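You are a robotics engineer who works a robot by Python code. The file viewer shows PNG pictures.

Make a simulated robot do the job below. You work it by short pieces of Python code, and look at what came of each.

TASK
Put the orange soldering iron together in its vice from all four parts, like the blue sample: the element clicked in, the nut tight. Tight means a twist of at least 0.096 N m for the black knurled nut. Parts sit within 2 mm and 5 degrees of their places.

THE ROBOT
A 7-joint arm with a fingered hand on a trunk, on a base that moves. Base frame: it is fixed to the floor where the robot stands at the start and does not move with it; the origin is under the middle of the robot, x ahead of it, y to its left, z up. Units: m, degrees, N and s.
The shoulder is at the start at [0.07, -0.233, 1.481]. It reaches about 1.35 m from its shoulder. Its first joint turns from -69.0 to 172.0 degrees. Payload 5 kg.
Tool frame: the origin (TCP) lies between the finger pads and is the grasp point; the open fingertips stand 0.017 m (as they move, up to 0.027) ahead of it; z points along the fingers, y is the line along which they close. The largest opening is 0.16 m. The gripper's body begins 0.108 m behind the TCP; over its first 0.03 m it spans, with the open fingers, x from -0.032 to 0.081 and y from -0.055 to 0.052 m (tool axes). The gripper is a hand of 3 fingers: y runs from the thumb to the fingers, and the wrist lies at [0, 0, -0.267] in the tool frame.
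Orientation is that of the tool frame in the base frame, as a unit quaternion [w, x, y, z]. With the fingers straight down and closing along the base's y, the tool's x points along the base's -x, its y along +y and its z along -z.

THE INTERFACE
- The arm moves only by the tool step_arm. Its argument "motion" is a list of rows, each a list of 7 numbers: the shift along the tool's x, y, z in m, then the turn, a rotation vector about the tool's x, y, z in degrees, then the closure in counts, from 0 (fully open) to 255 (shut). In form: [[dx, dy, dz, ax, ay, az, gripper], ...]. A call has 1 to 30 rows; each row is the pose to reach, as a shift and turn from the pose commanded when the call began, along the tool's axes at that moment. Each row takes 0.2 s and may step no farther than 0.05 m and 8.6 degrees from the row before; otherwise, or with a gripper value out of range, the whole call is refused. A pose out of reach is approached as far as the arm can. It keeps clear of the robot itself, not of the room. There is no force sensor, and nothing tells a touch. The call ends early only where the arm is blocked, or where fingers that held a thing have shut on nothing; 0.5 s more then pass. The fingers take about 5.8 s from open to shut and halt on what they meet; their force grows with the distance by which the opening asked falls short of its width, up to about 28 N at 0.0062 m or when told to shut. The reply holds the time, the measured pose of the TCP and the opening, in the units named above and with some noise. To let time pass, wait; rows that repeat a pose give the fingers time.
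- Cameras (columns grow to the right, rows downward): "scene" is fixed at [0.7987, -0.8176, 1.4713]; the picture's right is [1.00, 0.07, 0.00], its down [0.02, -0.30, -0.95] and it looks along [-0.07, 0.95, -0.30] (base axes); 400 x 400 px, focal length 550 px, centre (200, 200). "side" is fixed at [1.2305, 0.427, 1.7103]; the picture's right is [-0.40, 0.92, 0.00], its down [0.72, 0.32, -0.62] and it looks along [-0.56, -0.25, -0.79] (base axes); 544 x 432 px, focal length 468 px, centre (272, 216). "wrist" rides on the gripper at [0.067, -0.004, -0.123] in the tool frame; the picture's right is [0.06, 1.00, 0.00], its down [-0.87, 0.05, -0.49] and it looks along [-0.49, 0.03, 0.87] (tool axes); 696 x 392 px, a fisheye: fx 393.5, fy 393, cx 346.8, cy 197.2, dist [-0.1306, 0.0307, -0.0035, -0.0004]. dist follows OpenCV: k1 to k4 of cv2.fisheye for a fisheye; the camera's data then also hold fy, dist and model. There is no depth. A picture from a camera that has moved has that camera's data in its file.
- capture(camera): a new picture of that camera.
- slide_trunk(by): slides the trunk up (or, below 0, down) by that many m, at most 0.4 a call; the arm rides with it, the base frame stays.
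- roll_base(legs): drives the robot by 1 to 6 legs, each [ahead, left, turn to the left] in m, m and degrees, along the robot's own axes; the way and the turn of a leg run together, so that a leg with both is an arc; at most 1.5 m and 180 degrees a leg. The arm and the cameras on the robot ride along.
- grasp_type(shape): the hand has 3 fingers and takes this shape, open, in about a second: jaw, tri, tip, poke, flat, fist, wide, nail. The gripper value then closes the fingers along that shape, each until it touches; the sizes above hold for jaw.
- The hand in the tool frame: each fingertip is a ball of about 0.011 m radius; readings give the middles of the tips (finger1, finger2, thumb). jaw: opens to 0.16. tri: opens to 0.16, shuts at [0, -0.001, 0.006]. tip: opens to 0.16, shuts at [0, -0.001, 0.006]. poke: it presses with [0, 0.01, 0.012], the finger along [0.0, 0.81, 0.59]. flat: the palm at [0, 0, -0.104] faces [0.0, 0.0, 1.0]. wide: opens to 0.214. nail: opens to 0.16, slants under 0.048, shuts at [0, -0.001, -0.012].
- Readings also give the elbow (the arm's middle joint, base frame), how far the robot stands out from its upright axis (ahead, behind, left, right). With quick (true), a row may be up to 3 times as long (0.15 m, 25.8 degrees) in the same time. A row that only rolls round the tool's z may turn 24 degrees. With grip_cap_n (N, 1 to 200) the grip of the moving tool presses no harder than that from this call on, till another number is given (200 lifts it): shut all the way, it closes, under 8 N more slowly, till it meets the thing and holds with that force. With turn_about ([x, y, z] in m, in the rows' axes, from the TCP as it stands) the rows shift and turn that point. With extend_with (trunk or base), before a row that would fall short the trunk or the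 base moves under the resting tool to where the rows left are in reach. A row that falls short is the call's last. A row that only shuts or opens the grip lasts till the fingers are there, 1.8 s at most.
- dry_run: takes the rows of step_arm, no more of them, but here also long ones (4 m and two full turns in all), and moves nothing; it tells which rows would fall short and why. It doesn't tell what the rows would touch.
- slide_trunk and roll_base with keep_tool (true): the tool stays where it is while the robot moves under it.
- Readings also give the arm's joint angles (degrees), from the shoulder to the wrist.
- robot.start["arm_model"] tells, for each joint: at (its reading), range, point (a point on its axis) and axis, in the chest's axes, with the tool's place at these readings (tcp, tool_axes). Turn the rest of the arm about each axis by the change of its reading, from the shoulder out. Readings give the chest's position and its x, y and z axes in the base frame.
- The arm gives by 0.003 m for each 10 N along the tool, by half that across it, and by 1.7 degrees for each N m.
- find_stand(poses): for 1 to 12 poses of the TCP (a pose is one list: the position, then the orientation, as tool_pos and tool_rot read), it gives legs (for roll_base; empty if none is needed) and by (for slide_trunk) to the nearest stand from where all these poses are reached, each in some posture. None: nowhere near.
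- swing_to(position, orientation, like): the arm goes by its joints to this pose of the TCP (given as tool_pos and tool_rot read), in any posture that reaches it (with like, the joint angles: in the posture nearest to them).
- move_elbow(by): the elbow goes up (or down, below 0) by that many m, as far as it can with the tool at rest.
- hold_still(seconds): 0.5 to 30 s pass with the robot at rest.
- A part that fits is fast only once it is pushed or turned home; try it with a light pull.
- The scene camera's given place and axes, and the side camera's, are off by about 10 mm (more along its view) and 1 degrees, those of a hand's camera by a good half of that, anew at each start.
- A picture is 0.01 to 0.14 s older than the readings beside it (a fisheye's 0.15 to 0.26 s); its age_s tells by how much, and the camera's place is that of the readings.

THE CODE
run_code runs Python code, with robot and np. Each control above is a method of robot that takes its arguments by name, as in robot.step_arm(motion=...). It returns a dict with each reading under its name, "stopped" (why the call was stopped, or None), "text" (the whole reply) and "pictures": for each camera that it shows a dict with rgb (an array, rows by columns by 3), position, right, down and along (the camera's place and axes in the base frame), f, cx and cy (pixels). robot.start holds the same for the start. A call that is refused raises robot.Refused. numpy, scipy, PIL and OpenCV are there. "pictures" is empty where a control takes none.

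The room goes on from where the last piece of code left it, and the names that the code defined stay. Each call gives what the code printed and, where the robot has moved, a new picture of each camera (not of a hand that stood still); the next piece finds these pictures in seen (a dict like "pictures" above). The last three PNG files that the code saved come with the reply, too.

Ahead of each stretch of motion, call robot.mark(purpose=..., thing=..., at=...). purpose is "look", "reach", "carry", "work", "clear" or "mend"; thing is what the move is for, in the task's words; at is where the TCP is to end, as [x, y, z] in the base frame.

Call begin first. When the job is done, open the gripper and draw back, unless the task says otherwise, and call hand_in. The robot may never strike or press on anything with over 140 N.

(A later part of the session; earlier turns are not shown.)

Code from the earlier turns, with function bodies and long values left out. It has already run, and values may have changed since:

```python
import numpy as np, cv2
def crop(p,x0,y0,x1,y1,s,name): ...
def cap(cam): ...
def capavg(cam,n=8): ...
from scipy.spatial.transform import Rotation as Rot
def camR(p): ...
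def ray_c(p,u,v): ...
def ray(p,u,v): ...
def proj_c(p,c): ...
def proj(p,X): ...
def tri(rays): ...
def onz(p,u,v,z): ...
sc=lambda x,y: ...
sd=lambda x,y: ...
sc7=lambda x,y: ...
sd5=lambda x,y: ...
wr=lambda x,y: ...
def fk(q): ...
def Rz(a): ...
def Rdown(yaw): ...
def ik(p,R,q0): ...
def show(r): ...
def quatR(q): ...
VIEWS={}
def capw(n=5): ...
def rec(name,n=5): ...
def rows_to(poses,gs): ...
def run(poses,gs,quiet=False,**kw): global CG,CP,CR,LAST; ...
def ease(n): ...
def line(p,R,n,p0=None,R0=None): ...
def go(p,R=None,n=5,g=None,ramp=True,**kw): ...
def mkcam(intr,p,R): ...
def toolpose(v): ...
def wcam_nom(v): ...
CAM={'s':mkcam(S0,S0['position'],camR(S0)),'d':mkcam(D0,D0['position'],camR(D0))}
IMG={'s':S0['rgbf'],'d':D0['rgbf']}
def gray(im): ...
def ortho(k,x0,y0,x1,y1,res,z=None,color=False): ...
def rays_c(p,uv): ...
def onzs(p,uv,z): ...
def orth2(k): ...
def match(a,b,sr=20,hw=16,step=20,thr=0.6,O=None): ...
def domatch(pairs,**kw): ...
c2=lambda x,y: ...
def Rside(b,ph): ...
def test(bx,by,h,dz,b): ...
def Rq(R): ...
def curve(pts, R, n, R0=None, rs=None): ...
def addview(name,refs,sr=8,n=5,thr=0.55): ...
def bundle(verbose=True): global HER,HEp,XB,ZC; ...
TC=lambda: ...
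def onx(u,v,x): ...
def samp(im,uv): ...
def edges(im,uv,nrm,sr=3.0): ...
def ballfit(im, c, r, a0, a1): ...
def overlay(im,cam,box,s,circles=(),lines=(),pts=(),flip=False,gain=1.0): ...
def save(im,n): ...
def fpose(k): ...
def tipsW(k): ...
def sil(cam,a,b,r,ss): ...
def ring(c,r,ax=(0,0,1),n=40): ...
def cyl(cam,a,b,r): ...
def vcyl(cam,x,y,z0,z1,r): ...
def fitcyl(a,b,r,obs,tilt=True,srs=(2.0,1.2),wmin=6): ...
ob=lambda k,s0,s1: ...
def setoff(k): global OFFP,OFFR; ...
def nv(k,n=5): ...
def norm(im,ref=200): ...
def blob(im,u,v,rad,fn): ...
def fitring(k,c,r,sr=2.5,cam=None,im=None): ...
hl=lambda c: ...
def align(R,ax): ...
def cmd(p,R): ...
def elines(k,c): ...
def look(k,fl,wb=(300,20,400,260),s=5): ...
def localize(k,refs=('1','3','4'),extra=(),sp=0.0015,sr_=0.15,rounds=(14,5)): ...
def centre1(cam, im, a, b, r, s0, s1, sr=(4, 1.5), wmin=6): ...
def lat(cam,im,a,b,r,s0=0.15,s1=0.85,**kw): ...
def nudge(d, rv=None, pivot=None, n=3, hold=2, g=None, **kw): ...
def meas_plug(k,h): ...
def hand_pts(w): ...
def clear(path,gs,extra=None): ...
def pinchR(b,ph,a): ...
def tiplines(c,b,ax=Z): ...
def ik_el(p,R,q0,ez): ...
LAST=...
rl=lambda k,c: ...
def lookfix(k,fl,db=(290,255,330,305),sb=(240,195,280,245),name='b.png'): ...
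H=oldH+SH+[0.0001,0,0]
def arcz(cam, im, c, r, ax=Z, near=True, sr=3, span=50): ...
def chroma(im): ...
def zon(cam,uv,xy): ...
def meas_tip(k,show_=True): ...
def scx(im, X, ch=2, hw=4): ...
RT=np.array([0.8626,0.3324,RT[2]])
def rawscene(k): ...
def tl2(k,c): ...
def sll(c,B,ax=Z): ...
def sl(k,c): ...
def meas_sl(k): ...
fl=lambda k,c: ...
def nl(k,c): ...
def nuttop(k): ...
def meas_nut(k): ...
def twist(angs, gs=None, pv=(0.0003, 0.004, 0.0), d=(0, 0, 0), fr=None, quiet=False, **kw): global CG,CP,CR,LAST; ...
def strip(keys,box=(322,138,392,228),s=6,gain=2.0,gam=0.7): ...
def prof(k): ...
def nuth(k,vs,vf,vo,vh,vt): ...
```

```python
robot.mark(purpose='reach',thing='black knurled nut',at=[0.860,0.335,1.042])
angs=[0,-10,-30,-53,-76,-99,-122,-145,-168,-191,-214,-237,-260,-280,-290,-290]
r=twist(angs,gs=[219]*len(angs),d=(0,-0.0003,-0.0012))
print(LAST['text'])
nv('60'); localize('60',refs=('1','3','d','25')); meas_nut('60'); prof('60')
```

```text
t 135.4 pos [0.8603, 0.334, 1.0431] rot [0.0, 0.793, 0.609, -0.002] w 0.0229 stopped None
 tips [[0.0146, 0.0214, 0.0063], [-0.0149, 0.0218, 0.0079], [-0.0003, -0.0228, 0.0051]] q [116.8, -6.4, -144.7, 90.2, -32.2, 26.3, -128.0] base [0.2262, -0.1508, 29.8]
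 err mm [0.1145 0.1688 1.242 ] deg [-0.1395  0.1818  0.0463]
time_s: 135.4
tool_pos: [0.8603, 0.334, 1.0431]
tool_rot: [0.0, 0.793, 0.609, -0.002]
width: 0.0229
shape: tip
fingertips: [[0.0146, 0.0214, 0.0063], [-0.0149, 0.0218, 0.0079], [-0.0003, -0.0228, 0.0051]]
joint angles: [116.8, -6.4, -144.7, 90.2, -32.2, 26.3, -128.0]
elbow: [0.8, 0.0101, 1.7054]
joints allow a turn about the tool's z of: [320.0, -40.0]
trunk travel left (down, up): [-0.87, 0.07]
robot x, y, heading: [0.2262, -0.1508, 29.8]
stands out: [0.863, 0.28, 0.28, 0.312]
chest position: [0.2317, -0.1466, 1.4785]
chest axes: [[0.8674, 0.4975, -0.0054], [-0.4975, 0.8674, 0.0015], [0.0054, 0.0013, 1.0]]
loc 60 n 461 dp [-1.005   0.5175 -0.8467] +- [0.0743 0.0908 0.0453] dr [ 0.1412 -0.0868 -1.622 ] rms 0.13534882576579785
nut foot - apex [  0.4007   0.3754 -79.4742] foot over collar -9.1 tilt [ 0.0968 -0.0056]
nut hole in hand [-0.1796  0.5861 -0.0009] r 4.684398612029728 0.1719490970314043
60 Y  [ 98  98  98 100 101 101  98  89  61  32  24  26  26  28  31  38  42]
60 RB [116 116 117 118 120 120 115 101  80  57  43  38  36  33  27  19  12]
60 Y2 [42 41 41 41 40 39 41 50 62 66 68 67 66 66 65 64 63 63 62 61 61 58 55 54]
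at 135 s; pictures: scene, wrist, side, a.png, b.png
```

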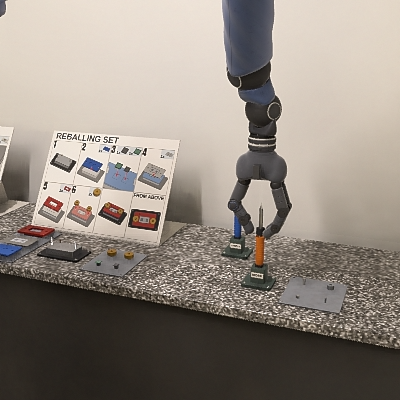

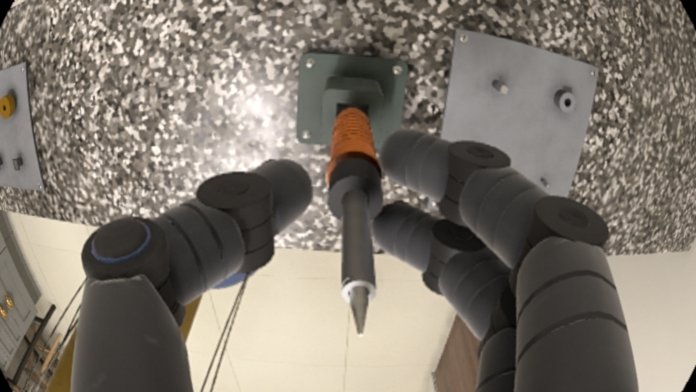

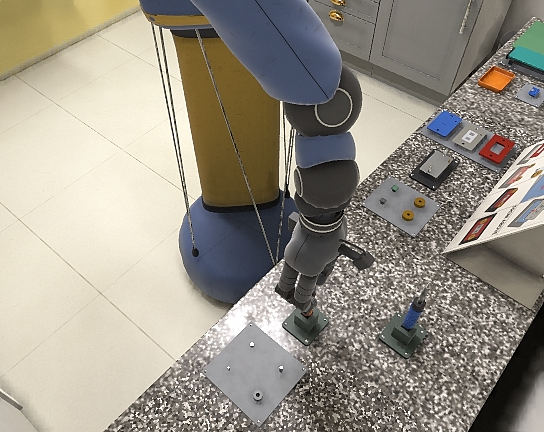

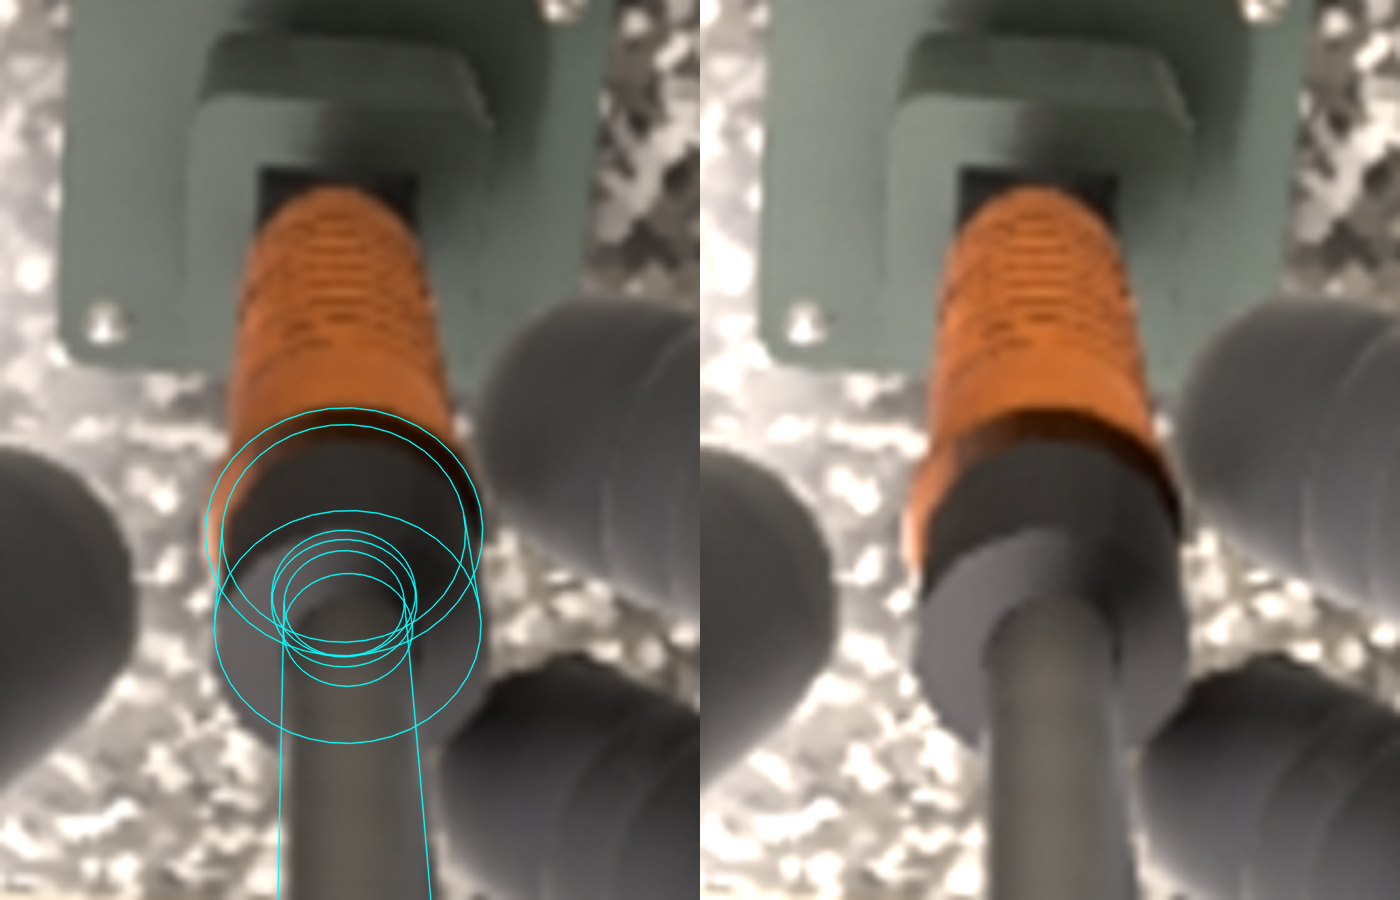

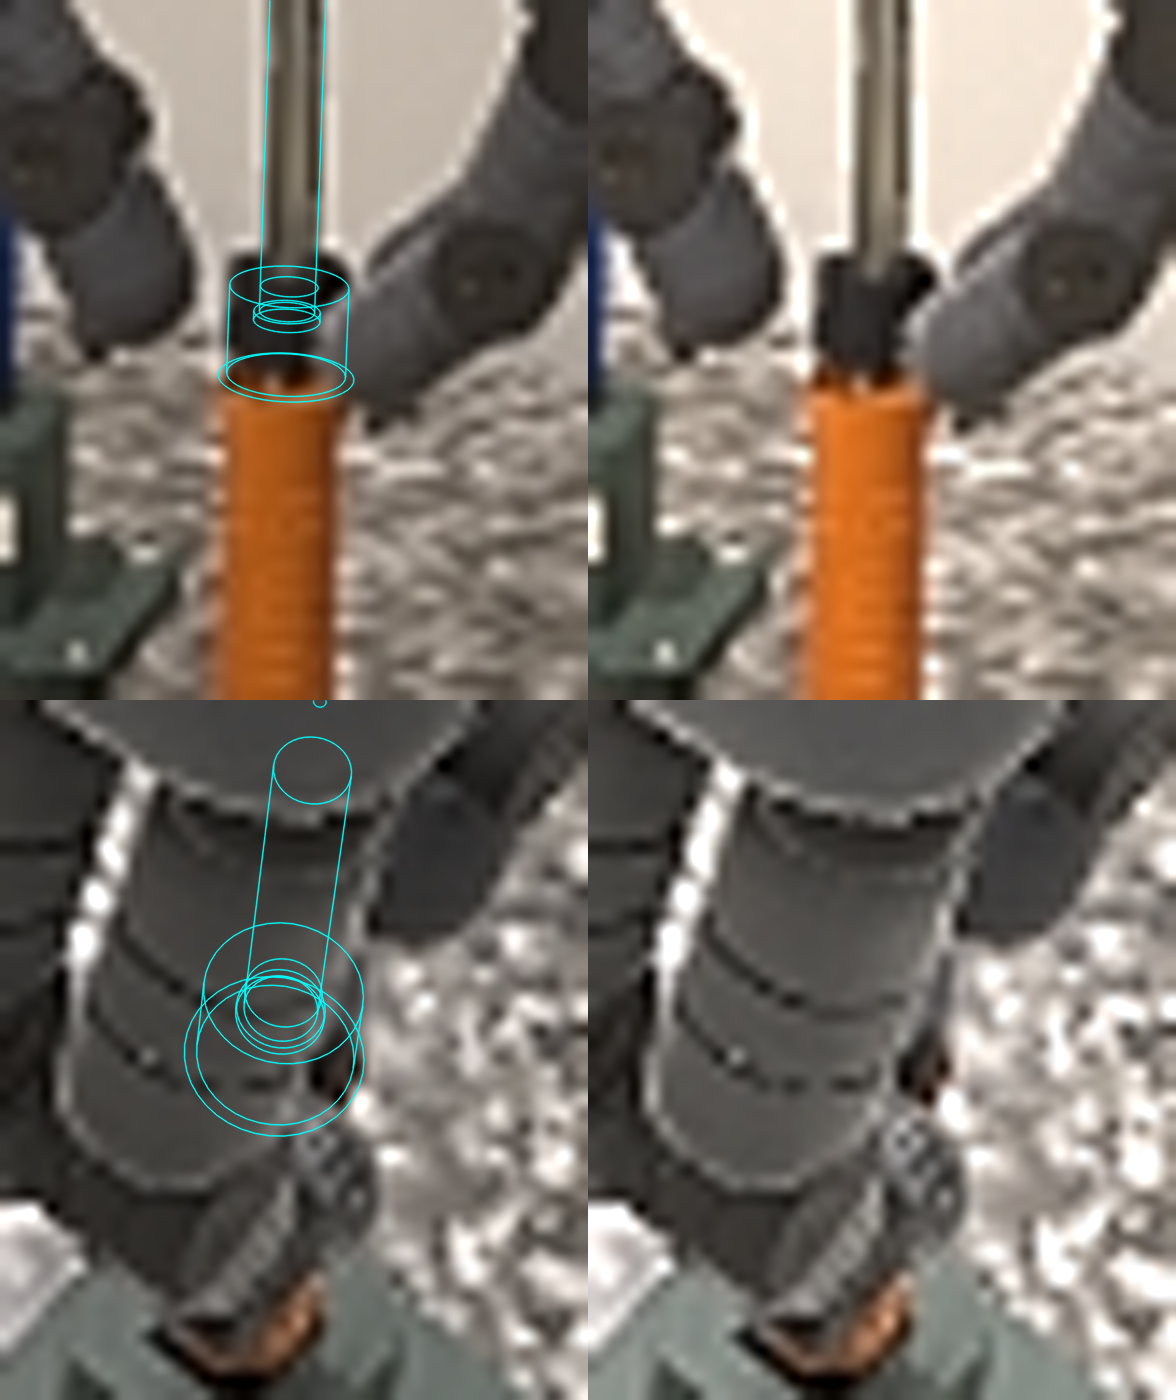

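```python
robot.mark(purpose='work',thing='black knurled nut',at=[0.866,0.335,1.041])
angs=[0,0,7,22,42,63,84,105,126,145,160,168,170]
r=twist(angs,gs=[255]*len(angs),d=(0.0003,-0.0001,-0.0006),grip_cap_n=8)
print(LAST['text'])
nv('61'); localize('61',refs=('1','3','d','25')); meas_nut('61'); prof('61')
```

```text
t 139.3 pos [0.868, 0.3321, 1.0425] rot [-0.001, -0.675, 0.738, 0.001] w 0.0055 stopped None
 tips [[0.0149, 0.0138, 0.0058], [-0.0148, 0.0152, 0.0068], [-0.0005, -0.015, 0.0055]] q [97.4, 7.9, -110.9, 84.6, -70.7, 9.0, 21.8] base [0.2262, -0.1508, 29.8]
 err mm [-0.4378 -0.836   1.242 ] deg [ 0.0071  0.1619 -0.1058]
time_s: 139.3
tool_pos: [0.868, 0.3321, 1.0425]
tool_rot: [-0.001, -0.675, 0.738, 0.001]
width: 0.0055
shape: tip
fingertips: [[0.0149, 0.0138, 0.0058], [-0.0148, 0.0152, 0.0068], [-0.0005, -0.015, 0.0055]]
joint angles: [97.4, 7.9, -110.9, 84.6, -70.7, 9.0, 21.8]
elbow: [0.9063, -0.0737, 1.534]
joints allow a turn about the tool's z of: [150.0, -210.0]
trunk travel left (down, up): [-0.87, 0.07]
robot x, y, heading: [0.2262, -0.1508, 29.8]
stands out: [0.864, 0.28, 0.28, 0.366]
chest position: [0.2321, -0.1468, 1.4783]
chest axes: [[0.8675, 0.4975, -0.0053], [-0.4975, 0.8675, 0.0018], [0.0055, 0.0011, 1.0]]
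loc 61 n 745 dp [ 0.2273 -0.189  -1.0538] +- [0.0529 0.044  0.0469] dr [ 0.0478 -0.074  -0.1712] rms 0.16905190797307454
nut foot - apex [  1.196    0.4678 -80.2671] foot over collar -9.9 tilt [ 0.0878 -0.0554]
nut hole in hand [0.1345 0.26   0.0003] r 4.485524084799167 0.36108978448891826
61 Y  [132 128 124 124 126 125 126 127 126 114  76  40  24  20  21  23  29]
61 RB [161 158 155 154 154 155 156 155 148 130  99  67  42  32  29  26  20]
61 Y2 [41 42 44 46 46 46 46 46 47 52 58 61 61 60 59 59 58 57 56 56 56 55 56 61]
at 139 s; pictures: scene, wrist, side, a.png, b.png
```

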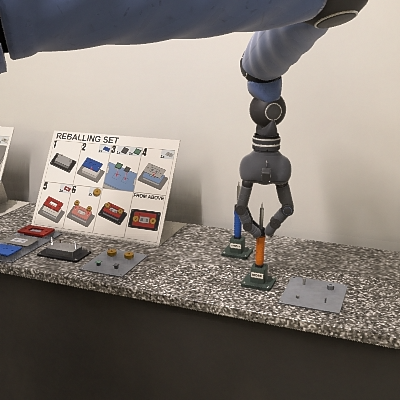

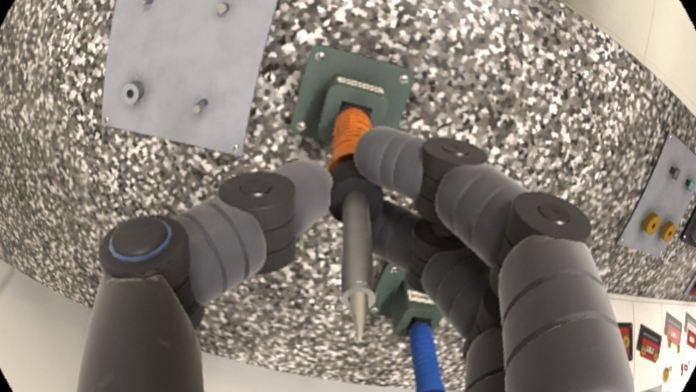

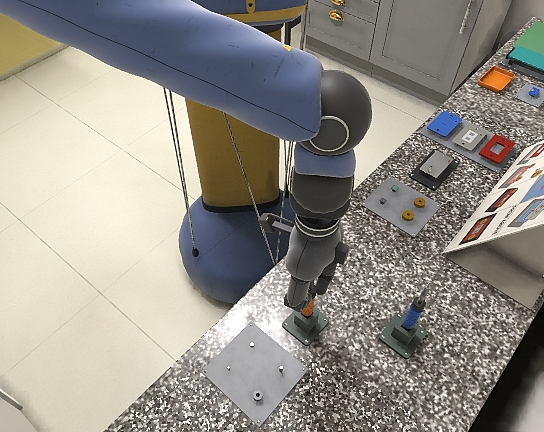

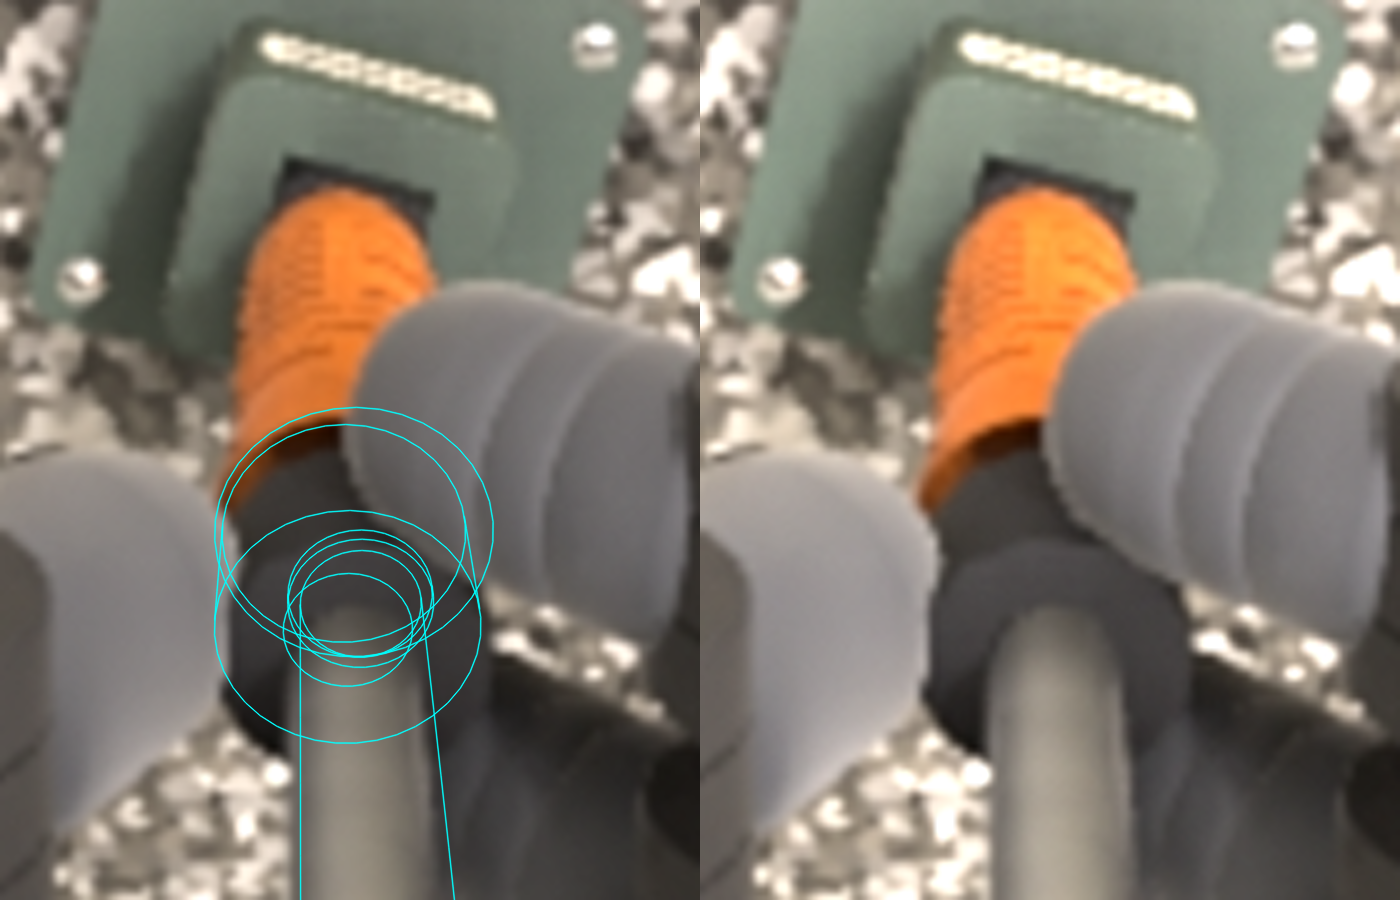

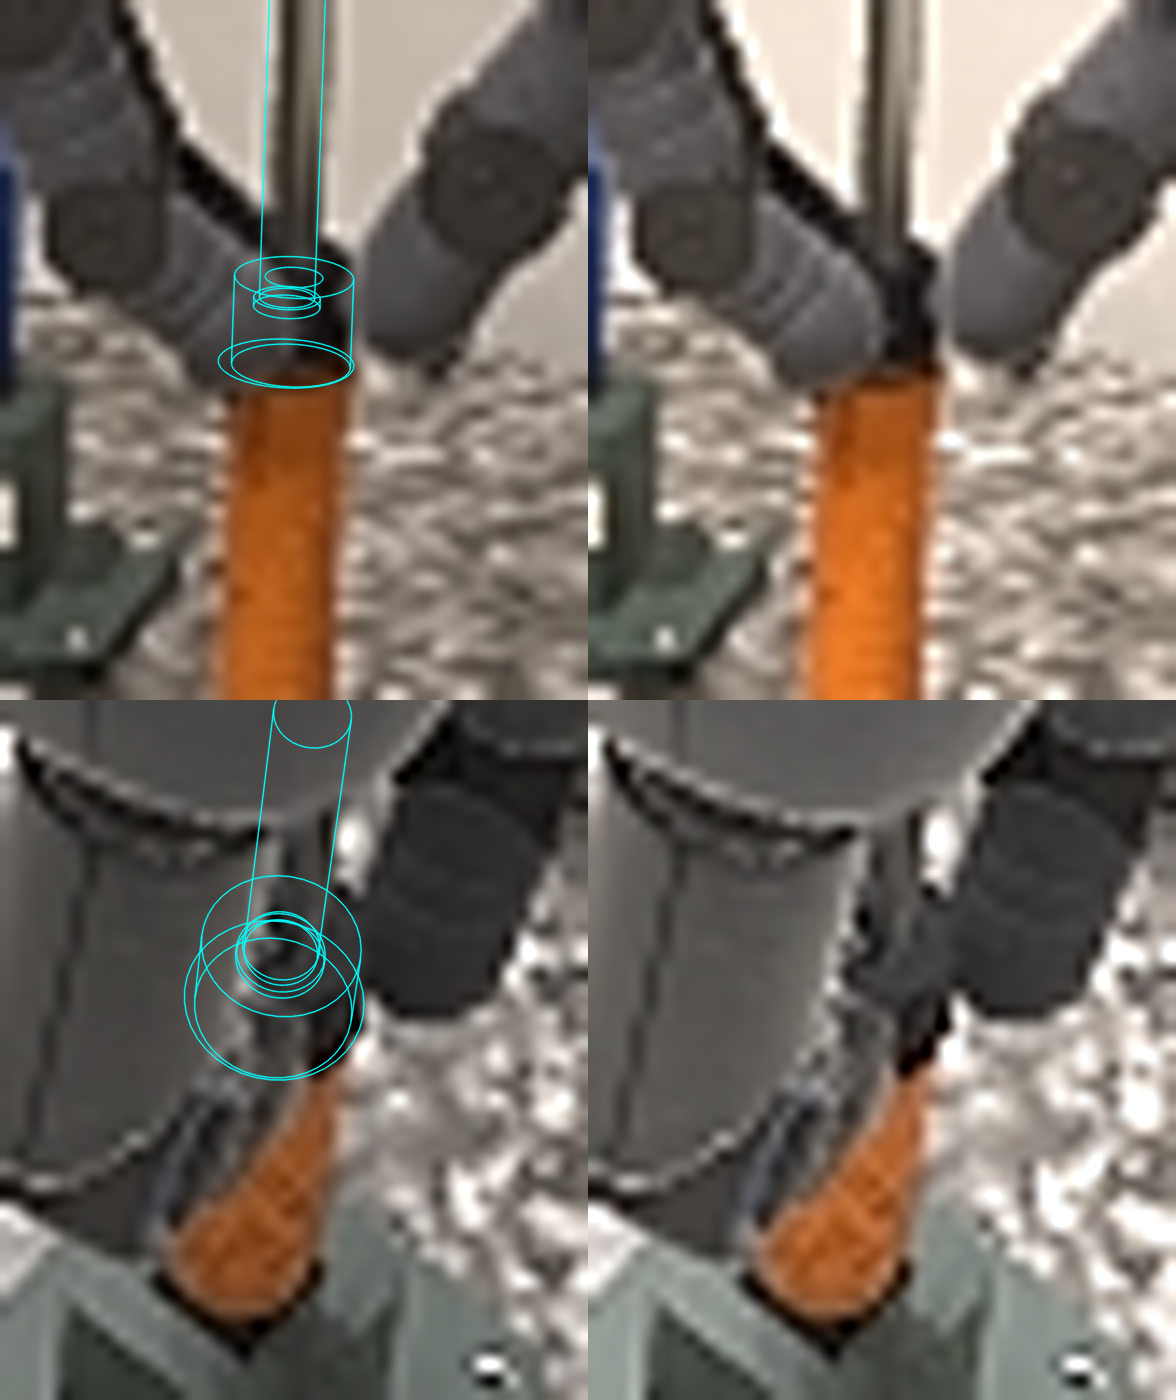

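```python
save(strip(['59','60','61'],s=8),'a.png')
save(strip(['59','60','61'],box=(322,265,392,345),gain=1.0,gam=1,s=8),'b.png')
def prof3(k):
    Y=norm(IMG[k])@np.array([.299,.587,.114]); print(k,'Y3 (270..)',np.round(Y[270:295,356:360].mean(1)).astype(int))
for k in ['58','59','60','61']: prof3(k)
```

```text
58 Y3 (270..) [113 122 128 128 124 121 119 118 121 129 136 138 138 137 137 137 138 138 138 139 140 140 141 142 142]
59 Y3 (270..) [ 91  91  91  94 102 108 109 108 109 111 112 112 112 112 112 112 112 112 114 114 114 114 114 113 112]
60 Y3 (270..) [ 85  85  85  86  86  88  89  89  89 103 134 177 197 197 190 170 135 117 117 117 118 118 117 118 120]
61 Y3 (270..) [141 142 143 144 144 145 146 146 146 147 161 183 181 160 153 154 155 158 160 161 162 167 178 186 187]
at 139 s; pictures: a.png, b.png
```

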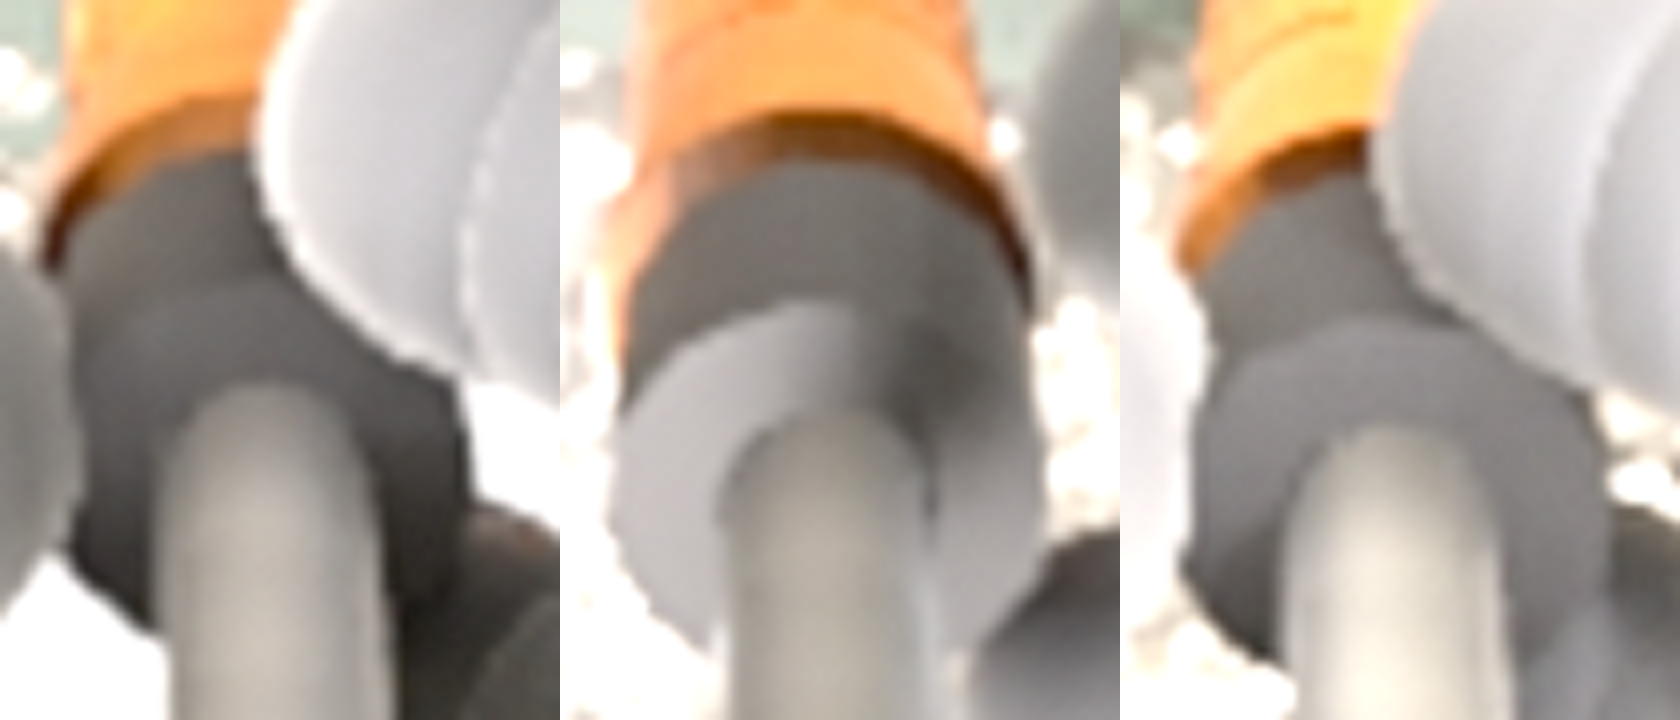

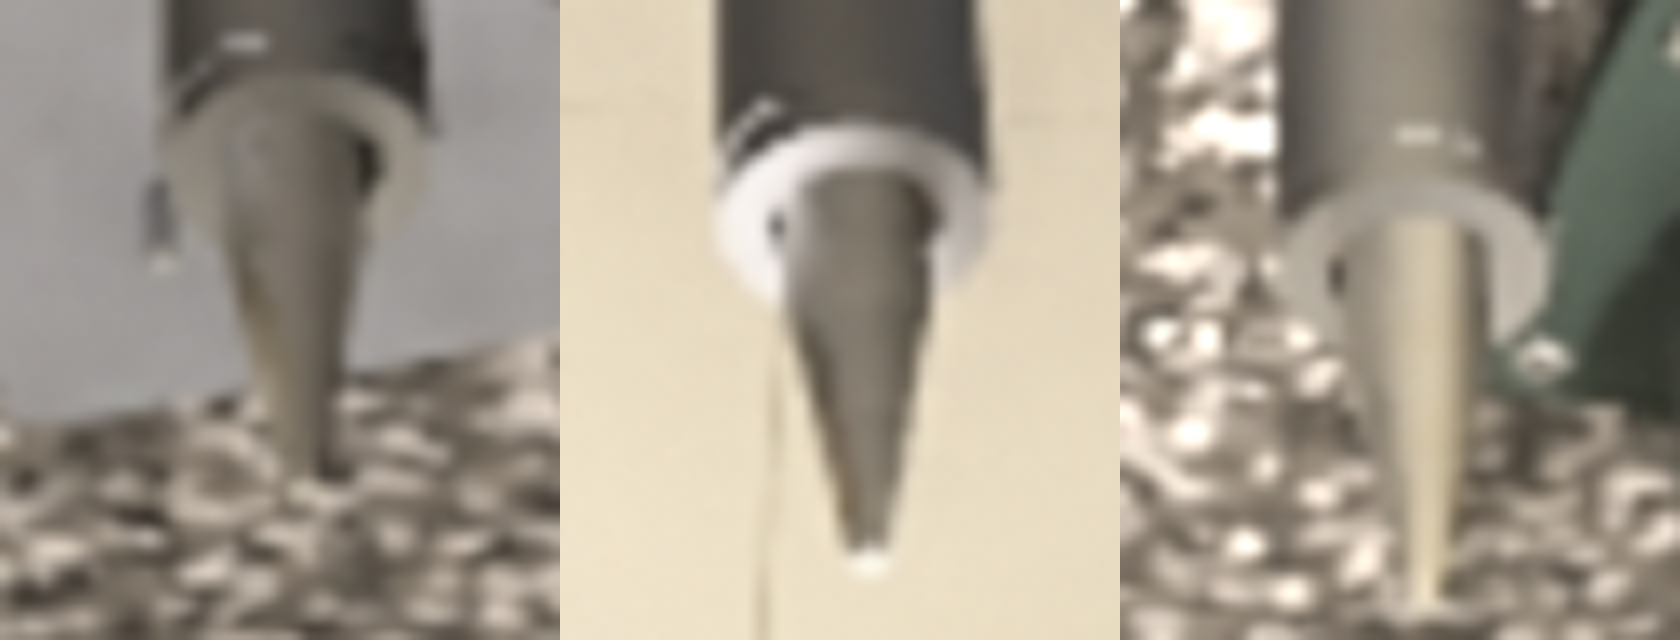

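```python
nuth('60',151.0,157.4,175.3,189.0,280.9)
nuth('61',153.0,159.0,177.2,191.2,287.0)
def yawlag(k):
    p,R=fpose(k); Rc=VIEWS[k]['cmd'][1]
    e=np.degrees(Rot.from_matrix(R@Rc.T).as_rotvec()); e2=np.degrees(Rot.from_matrix(quatR(VIEWS[k]['r']['tool_rot'])@Rc.T).as_rotvec())
    print(k,'true-cmd rot',e,'read-cmd',e2,'pos',(p-VIEWS[k]['cmd'][0])*1000)
for k in ['55','56','57','58','59','60','61']: yawlag(k)
def polar(k,z,c0=None,r0=0.0075,r1=0.0115):
    c=CAM[k]; p,R=fpose(k); im=norm(IMG[k]); 
    c0=(p+R@np.array([0.0,0.0043,0])) if c0 is None else c0; c0=np.array([c0[0],c0[1],z])
    a=np.radians(np.arange(-180,180,0.25)); rr=np.linspace(r1,r0,160)
    ex=R[:,0]*[1,1,0]; ey=R[:,1]*[1,1,0]
    P=c0+rr[:,None,None]*(np.cos(a)[None,:,None]*ex+np.sin(a)[None,:,None]*ey)
    uv=proj(c,P.reshape(-1,3)).reshape(len(rr),len(a),2)-0.5
    o=cv2.remap(im.astype(np.float32),uv[...,0].astype(np.float32),uv[...,1].astype(np.float32),cv2.INTER_CUBIC)
    o=(255*(np.clip(o*2,0,255)/255)**0.7).astype(np.uint8)
    for t in range(-180,180,30): cv2.line(o,((t+180)*4,150),((t+180)*4,160),(255,0,0),1); cv2.putText(o,str(t),((t+180)*4+2,158),0,0.4,(255,255,0))
    return o
save(np.vstack([polar('56',1.043),polar('57',1.043),polar('58',1.0422),polar('59',1.0415),polar('60',1.0415),polar('61',1.0412)]),'a.png')
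```

```text
60 foot 1.0260 top(outer) 1.0411 top(hole) 1.0418 axis off -0.042528899183547075 0.45065570045110803
61 foot 1.0255 top(outer) 1.0404 top(hole) 1.0413 axis off -0.9396077958120919 -1.9793347181596976
55 true-cmd rot [ 0.0471  0.103  -0.2272] read-cmd [-0.0966 -0.0615 -0.0664] pos [ 0.19   -0.887   0.1397]
56 true-cmd rot [ 0.0514  0.0937 -0.2243] read-cmd [-0.0966 -0.0615 -0.0664] pos [ 0.3754 -1.2     0.0793]
57 true-cmd rot [ 0.0598  0.0336 -0.2358] read-cmd [-0.1932 -0.1231 -0.0664] pos [-0.0164 -1.4184  1.2127]
58 true-cmd rot [ 0.1435 -0.03    0.2843] read-cmd [ 0.0042  0.2562 -0.0261] pos [-1.5084 -0.5139  1.6122]
59 true-cmd rot [0.0384 0.2143 0.253 ] read-cmd [0.1782 0.1842 0.1962] pos [-0.4188  0.1365  1.0476]
60 true-cmd rot [ 0.0042  0.0969 -1.5756] read-cmd [-0.1395  0.1818  0.0463] pos [-0.6247 -0.3333  0.0321]
61 true-cmd rot [ 0.0552  0.0879 -0.2769] read-cmd [ 0.0071  0.1619 -0.1058] pos [-0.672  -0.077  -0.1728]
at 139 s; pictures: a.png
```

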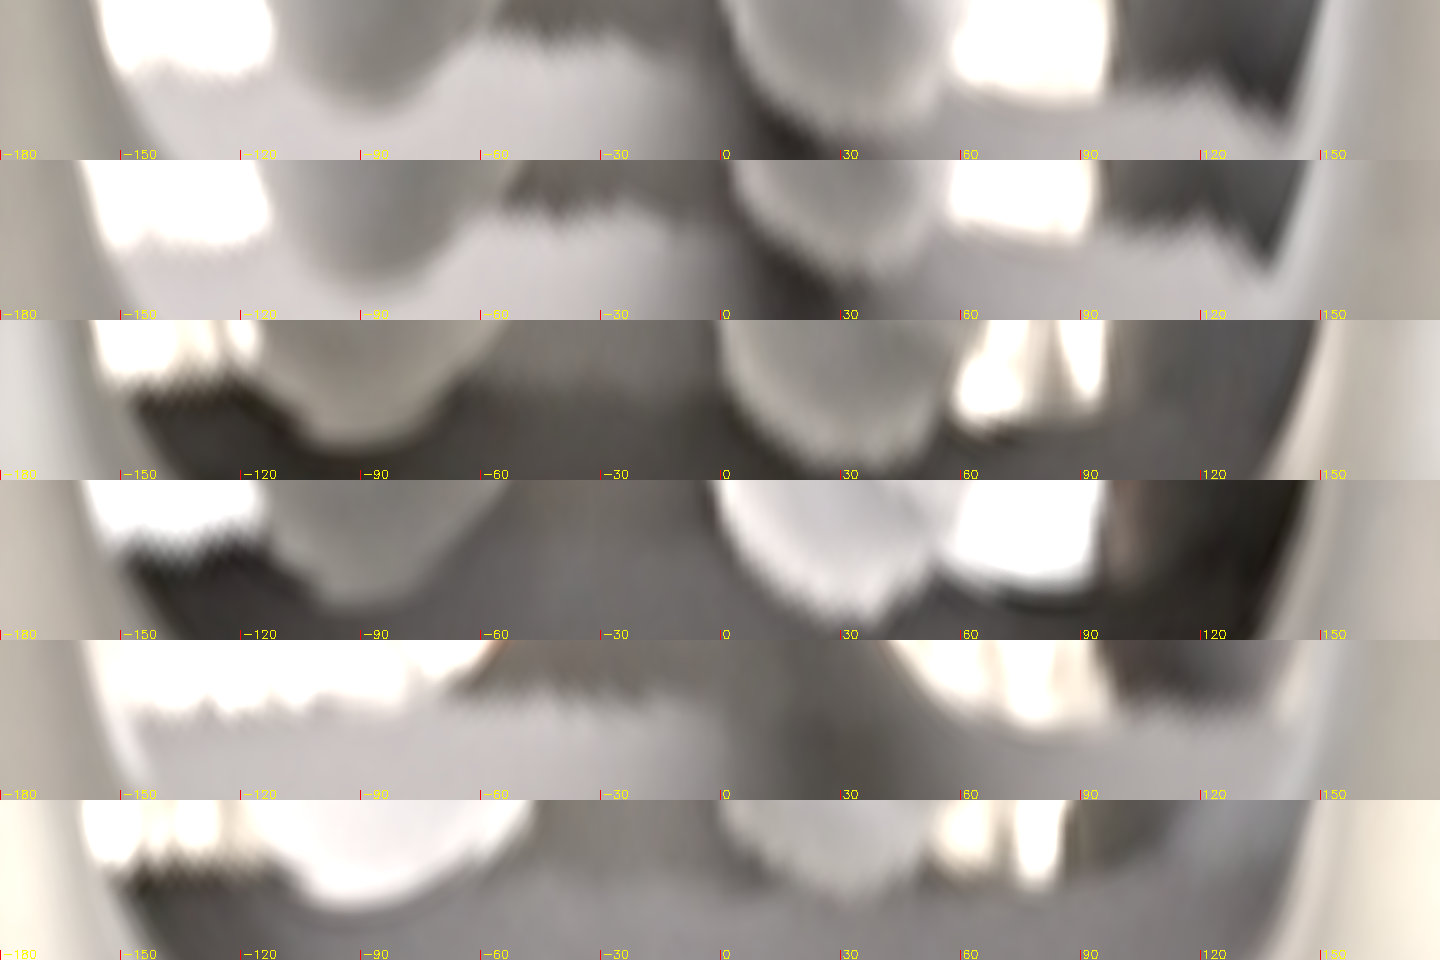

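```python
angs=[7,21,40,60,80,99,114,124,128,128]
r=twist(angs,d=(-0.0003,0.0,-0.0004))
print(LAST['text'])
nv('62'); localize('62',refs=('1','3','d','25')); meas_nut('62'); prof('62'); prof3('62'); yawlag('62')
```

```text
t 141.7 pos [0.8603, 0.3305, 1.0412] rot [-0.001, 0.366, 0.931, -0.002] w 0.0058 stopped None
 tips [[0.0137, 0.0133, 0.0058], [-0.0148, 0.0152, 0.0068], [-0.0005, -0.015, 0.0055]] q [97.3, 7.9, -110.8, 85.3, -70.9, 8.7, 150.4] base [0.2263, -0.1508, 29.8]
 err mm [-1.3183  0.6443  0.342 ] deg [-0.1712  0.1905  0.0779]
time_s: 141.7
tool_pos: [0.8603, 0.3305, 1.0412]
tool_rot: [-0.001, 0.366, 0.931, -0.002]
width: 0.0058
shape: tip
fingertips: [[0.0137, 0.0133, 0.0058], [-0.0148, 0.0152, 0.0068], [-0.0005, -0.015, 0.0055]]
joint angles: [97.3, 7.9, -110.8, 85.3, -70.9, 8.7, 150.4]
elbow: [0.9043, -0.0733, 1.5338]
joints allow a turn about the tool's z of: [20.0, -340.0]
trunk travel left (down, up): [-0.87, 0.07]
robot x, y, heading: [0.2263, -0.1508, 29.8]
stands out: [0.862, 0.28, 0.28, 0.365]
chest position: [0.2302, -0.1461, 1.4789]
chest axes: [[0.8675, 0.4975, -0.0053], [-0.4974, 0.8675, 0.0016], [0.0054, 0.0013, 1.0]]
loc 62 n 546 dp [ 0.7594 -0.2157 -0.2582] +- [0.0511 0.0675 0.0899] dr [ 0.0223  0.0825 -0.1276] rms 0.12088369832259047
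nut foot - apex [  1.4864   0.5828 -80.8015] foot over collar -10.5 tilt [0.2733 0.1485]
nut hole in hand [ 0.0343  0.4225 -0.0021] r 4.295946211068674 0.29623873381020577
62 Y  [88 87 86 84 84 85 85 83 83 80 65 50 42 39 39 39 37]
62 RB [104 104 102 101 100 100  99  97  95  88  76  63  54  48  44  39  30]
62 Y2 [28 28 28 28 27 28 27 28 28 28 28 28 27 26 26 26 25 25 25 25 25 25 28 36]
62 Y3 (270..) [ 88  88  88  88  88  89  89  89  89  90  90  90  91  93  93  92  93 105 118 120 119 119 117 115 115]
62 true-cmd rot [-0.1486  0.2732 -0.0496] read-cmd [-0.1712  0.1905  0.0779] pos [ 0.4709  0.2116 -0.2832]
at 142 s; pictures: scene, wrist, side, a.png, b.png
```

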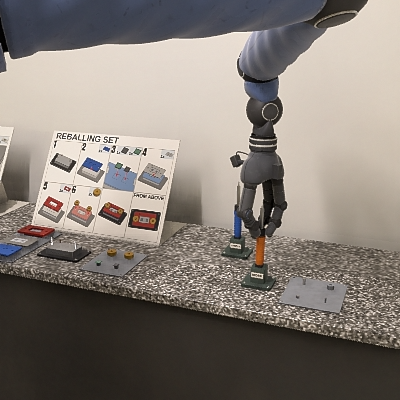

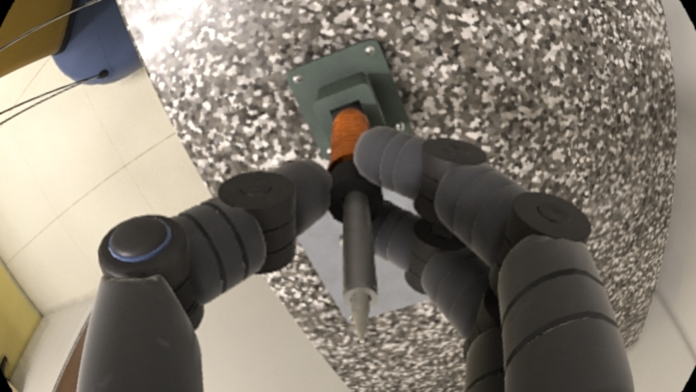

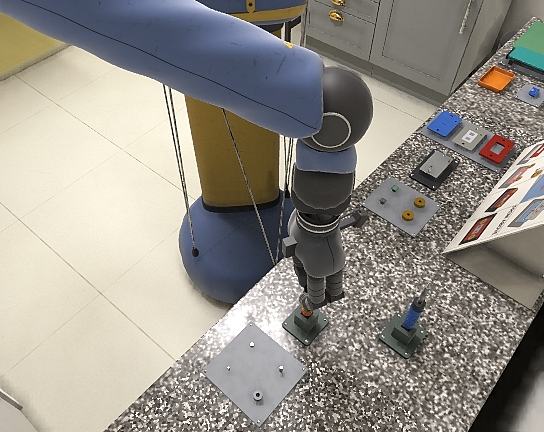

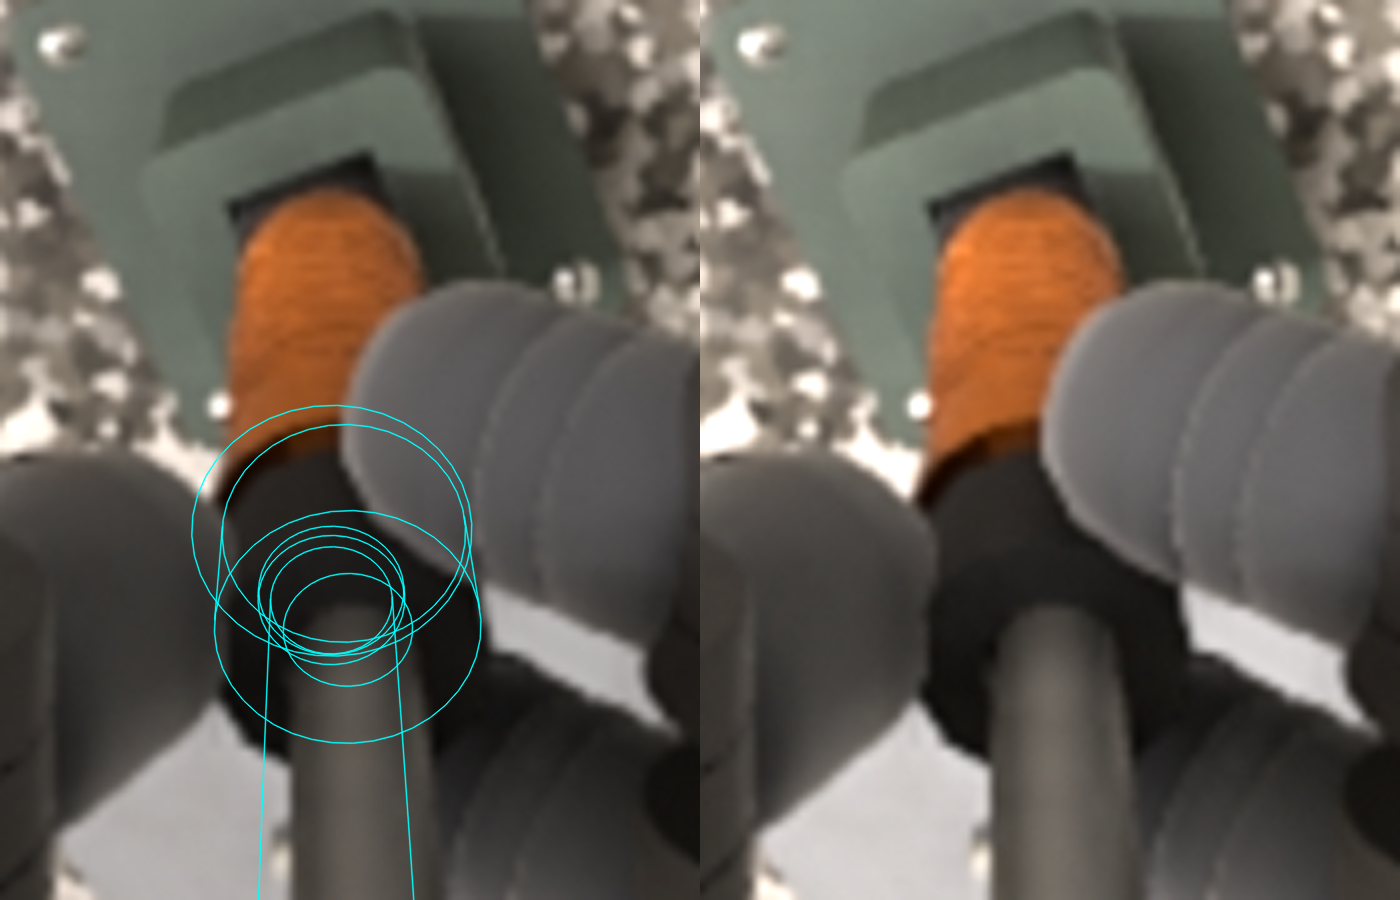

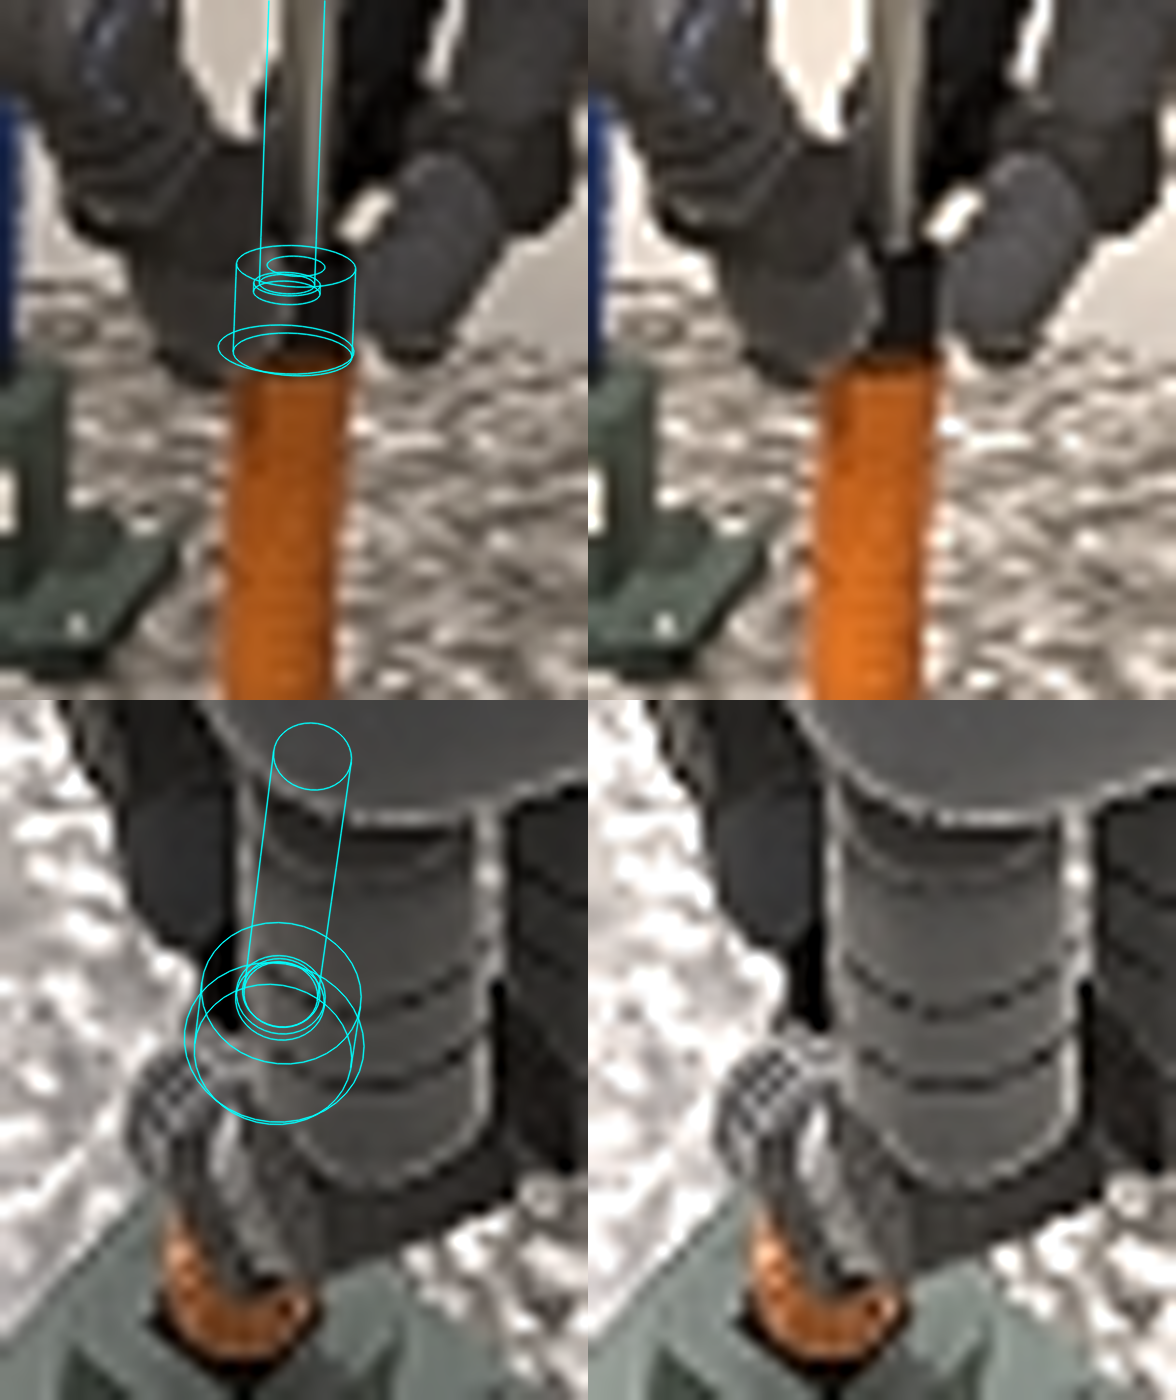

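```python
nuth('62',153.1,159.3,179.5,191.0,287.6)
robot.mark(purpose='reach',thing='black knurled nut',at=[0.863,0.337,1.041])
angs=[0,-10,-30,-53,-76,-99,-122,-145,-168,-191,-213,-229,-237,-238]
r=twist(angs,gs=[219]*len(angs),d=(-0.0002,0.0,0.0))
print(LAST['text'])
nv('63'); localize('63',refs=('1','3','d','25')); meas_nut('63'); prof('63'); prof3('63'); yawlag('63')
```

```text
62 foot 1.0256 top(outer) 1.0420 top(hole) 1.0410 axis off -1.049605198056025 -2.1124264336976895
t 145.9 pos [0.8612, 0.3371, 1.0417] rot [0.001, 0.991, 0.131, -0.001] w 0.0235 stopped None
 tips [[0.0142, 0.0222, 0.0063], [-0.0153, 0.0224, 0.0064], [0.0007, -0.0231, 0.0035]] q [114.7, -4.4, -141.1, 89.0, -37.2, 25.3, -71.0] base [0.2262, -0.1508, 29.8]
 err mm [-1.4018  0.3282  0.842 ] deg [-0.1286  0.0987  0.0605]
time_s: 145.9
tool_pos: [0.8612, 0.3371, 1.0417]
tool_rot: [0.001, 0.991, 0.131, -0.001]
width: 0.0235
shape: tip
fingertips: [[0.0142, 0.0222, 0.0063], [-0.0153, 0.0224, 0.0064], [0.0007, -0.0231, 0.0035]]
joint angles: [114.7, -4.4, -141.1, 89.0, -37.2, 25.3, -71.0]
elbow: [0.8176, 0.0003, 1.6863]
joints allow a turn about the tool's z of: [260.0, -100.0]
trunk travel left (down, up): [-0.87, 0.07]
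robot x, y, heading: [0.2262, -0.1508, 29.8]
stands out: [0.886, 0.28, 0.28, 0.309]
chest position: [0.2301, -0.1451, 1.4783]
chest axes: [[0.8674, 0.4975, -0.0051], [-0.4975, 0.8674, 0.001], [0.0049, 0.0016, 1.0]]
loc 63 n 394 dp [ 0.6156 -0.3005  0.1599] +- [0.0759 0.0772 0.1115] dr [ 0.1388 -0.1031 -0.2043] rms 0.1535782216843538
nut foot - apex [ -0.4178   0.1339 -79.8615] foot over collar -9.5 tilt [-0.0043 -0.0103]
nut hole in hand [-0.7184  0.7797 -0.0002] r 4.538120677260045 0.19564092648277495
63 Y  [107 107 106 106 107 105  94  77  54  34  30  31  33  38  43  43  42]
63 RB [127 127 127 128 127 123 114  97  77  61  51  46  39  27  15   8   6]
63 Y2 [43 43 43 43 43 42 40 38 37 36 35 34 33 33 32 31 30 30 33 41 50 56 60 61]
63 Y3 (270..) [ 87  88  88  88  88  89  91  90  87  86 100 131 155 169 167 154 131 115 108 108 110 111 111 110 109]
63 true-cmd rot [ 0.0103 -0.0042 -0.1438] read-cmd [-0.1286  0.0987  0.0605] pos [-1.5172 -0.7312  0.639 ]
at 146 s; pictures: scene, wrist, side, a.png, b.png
```

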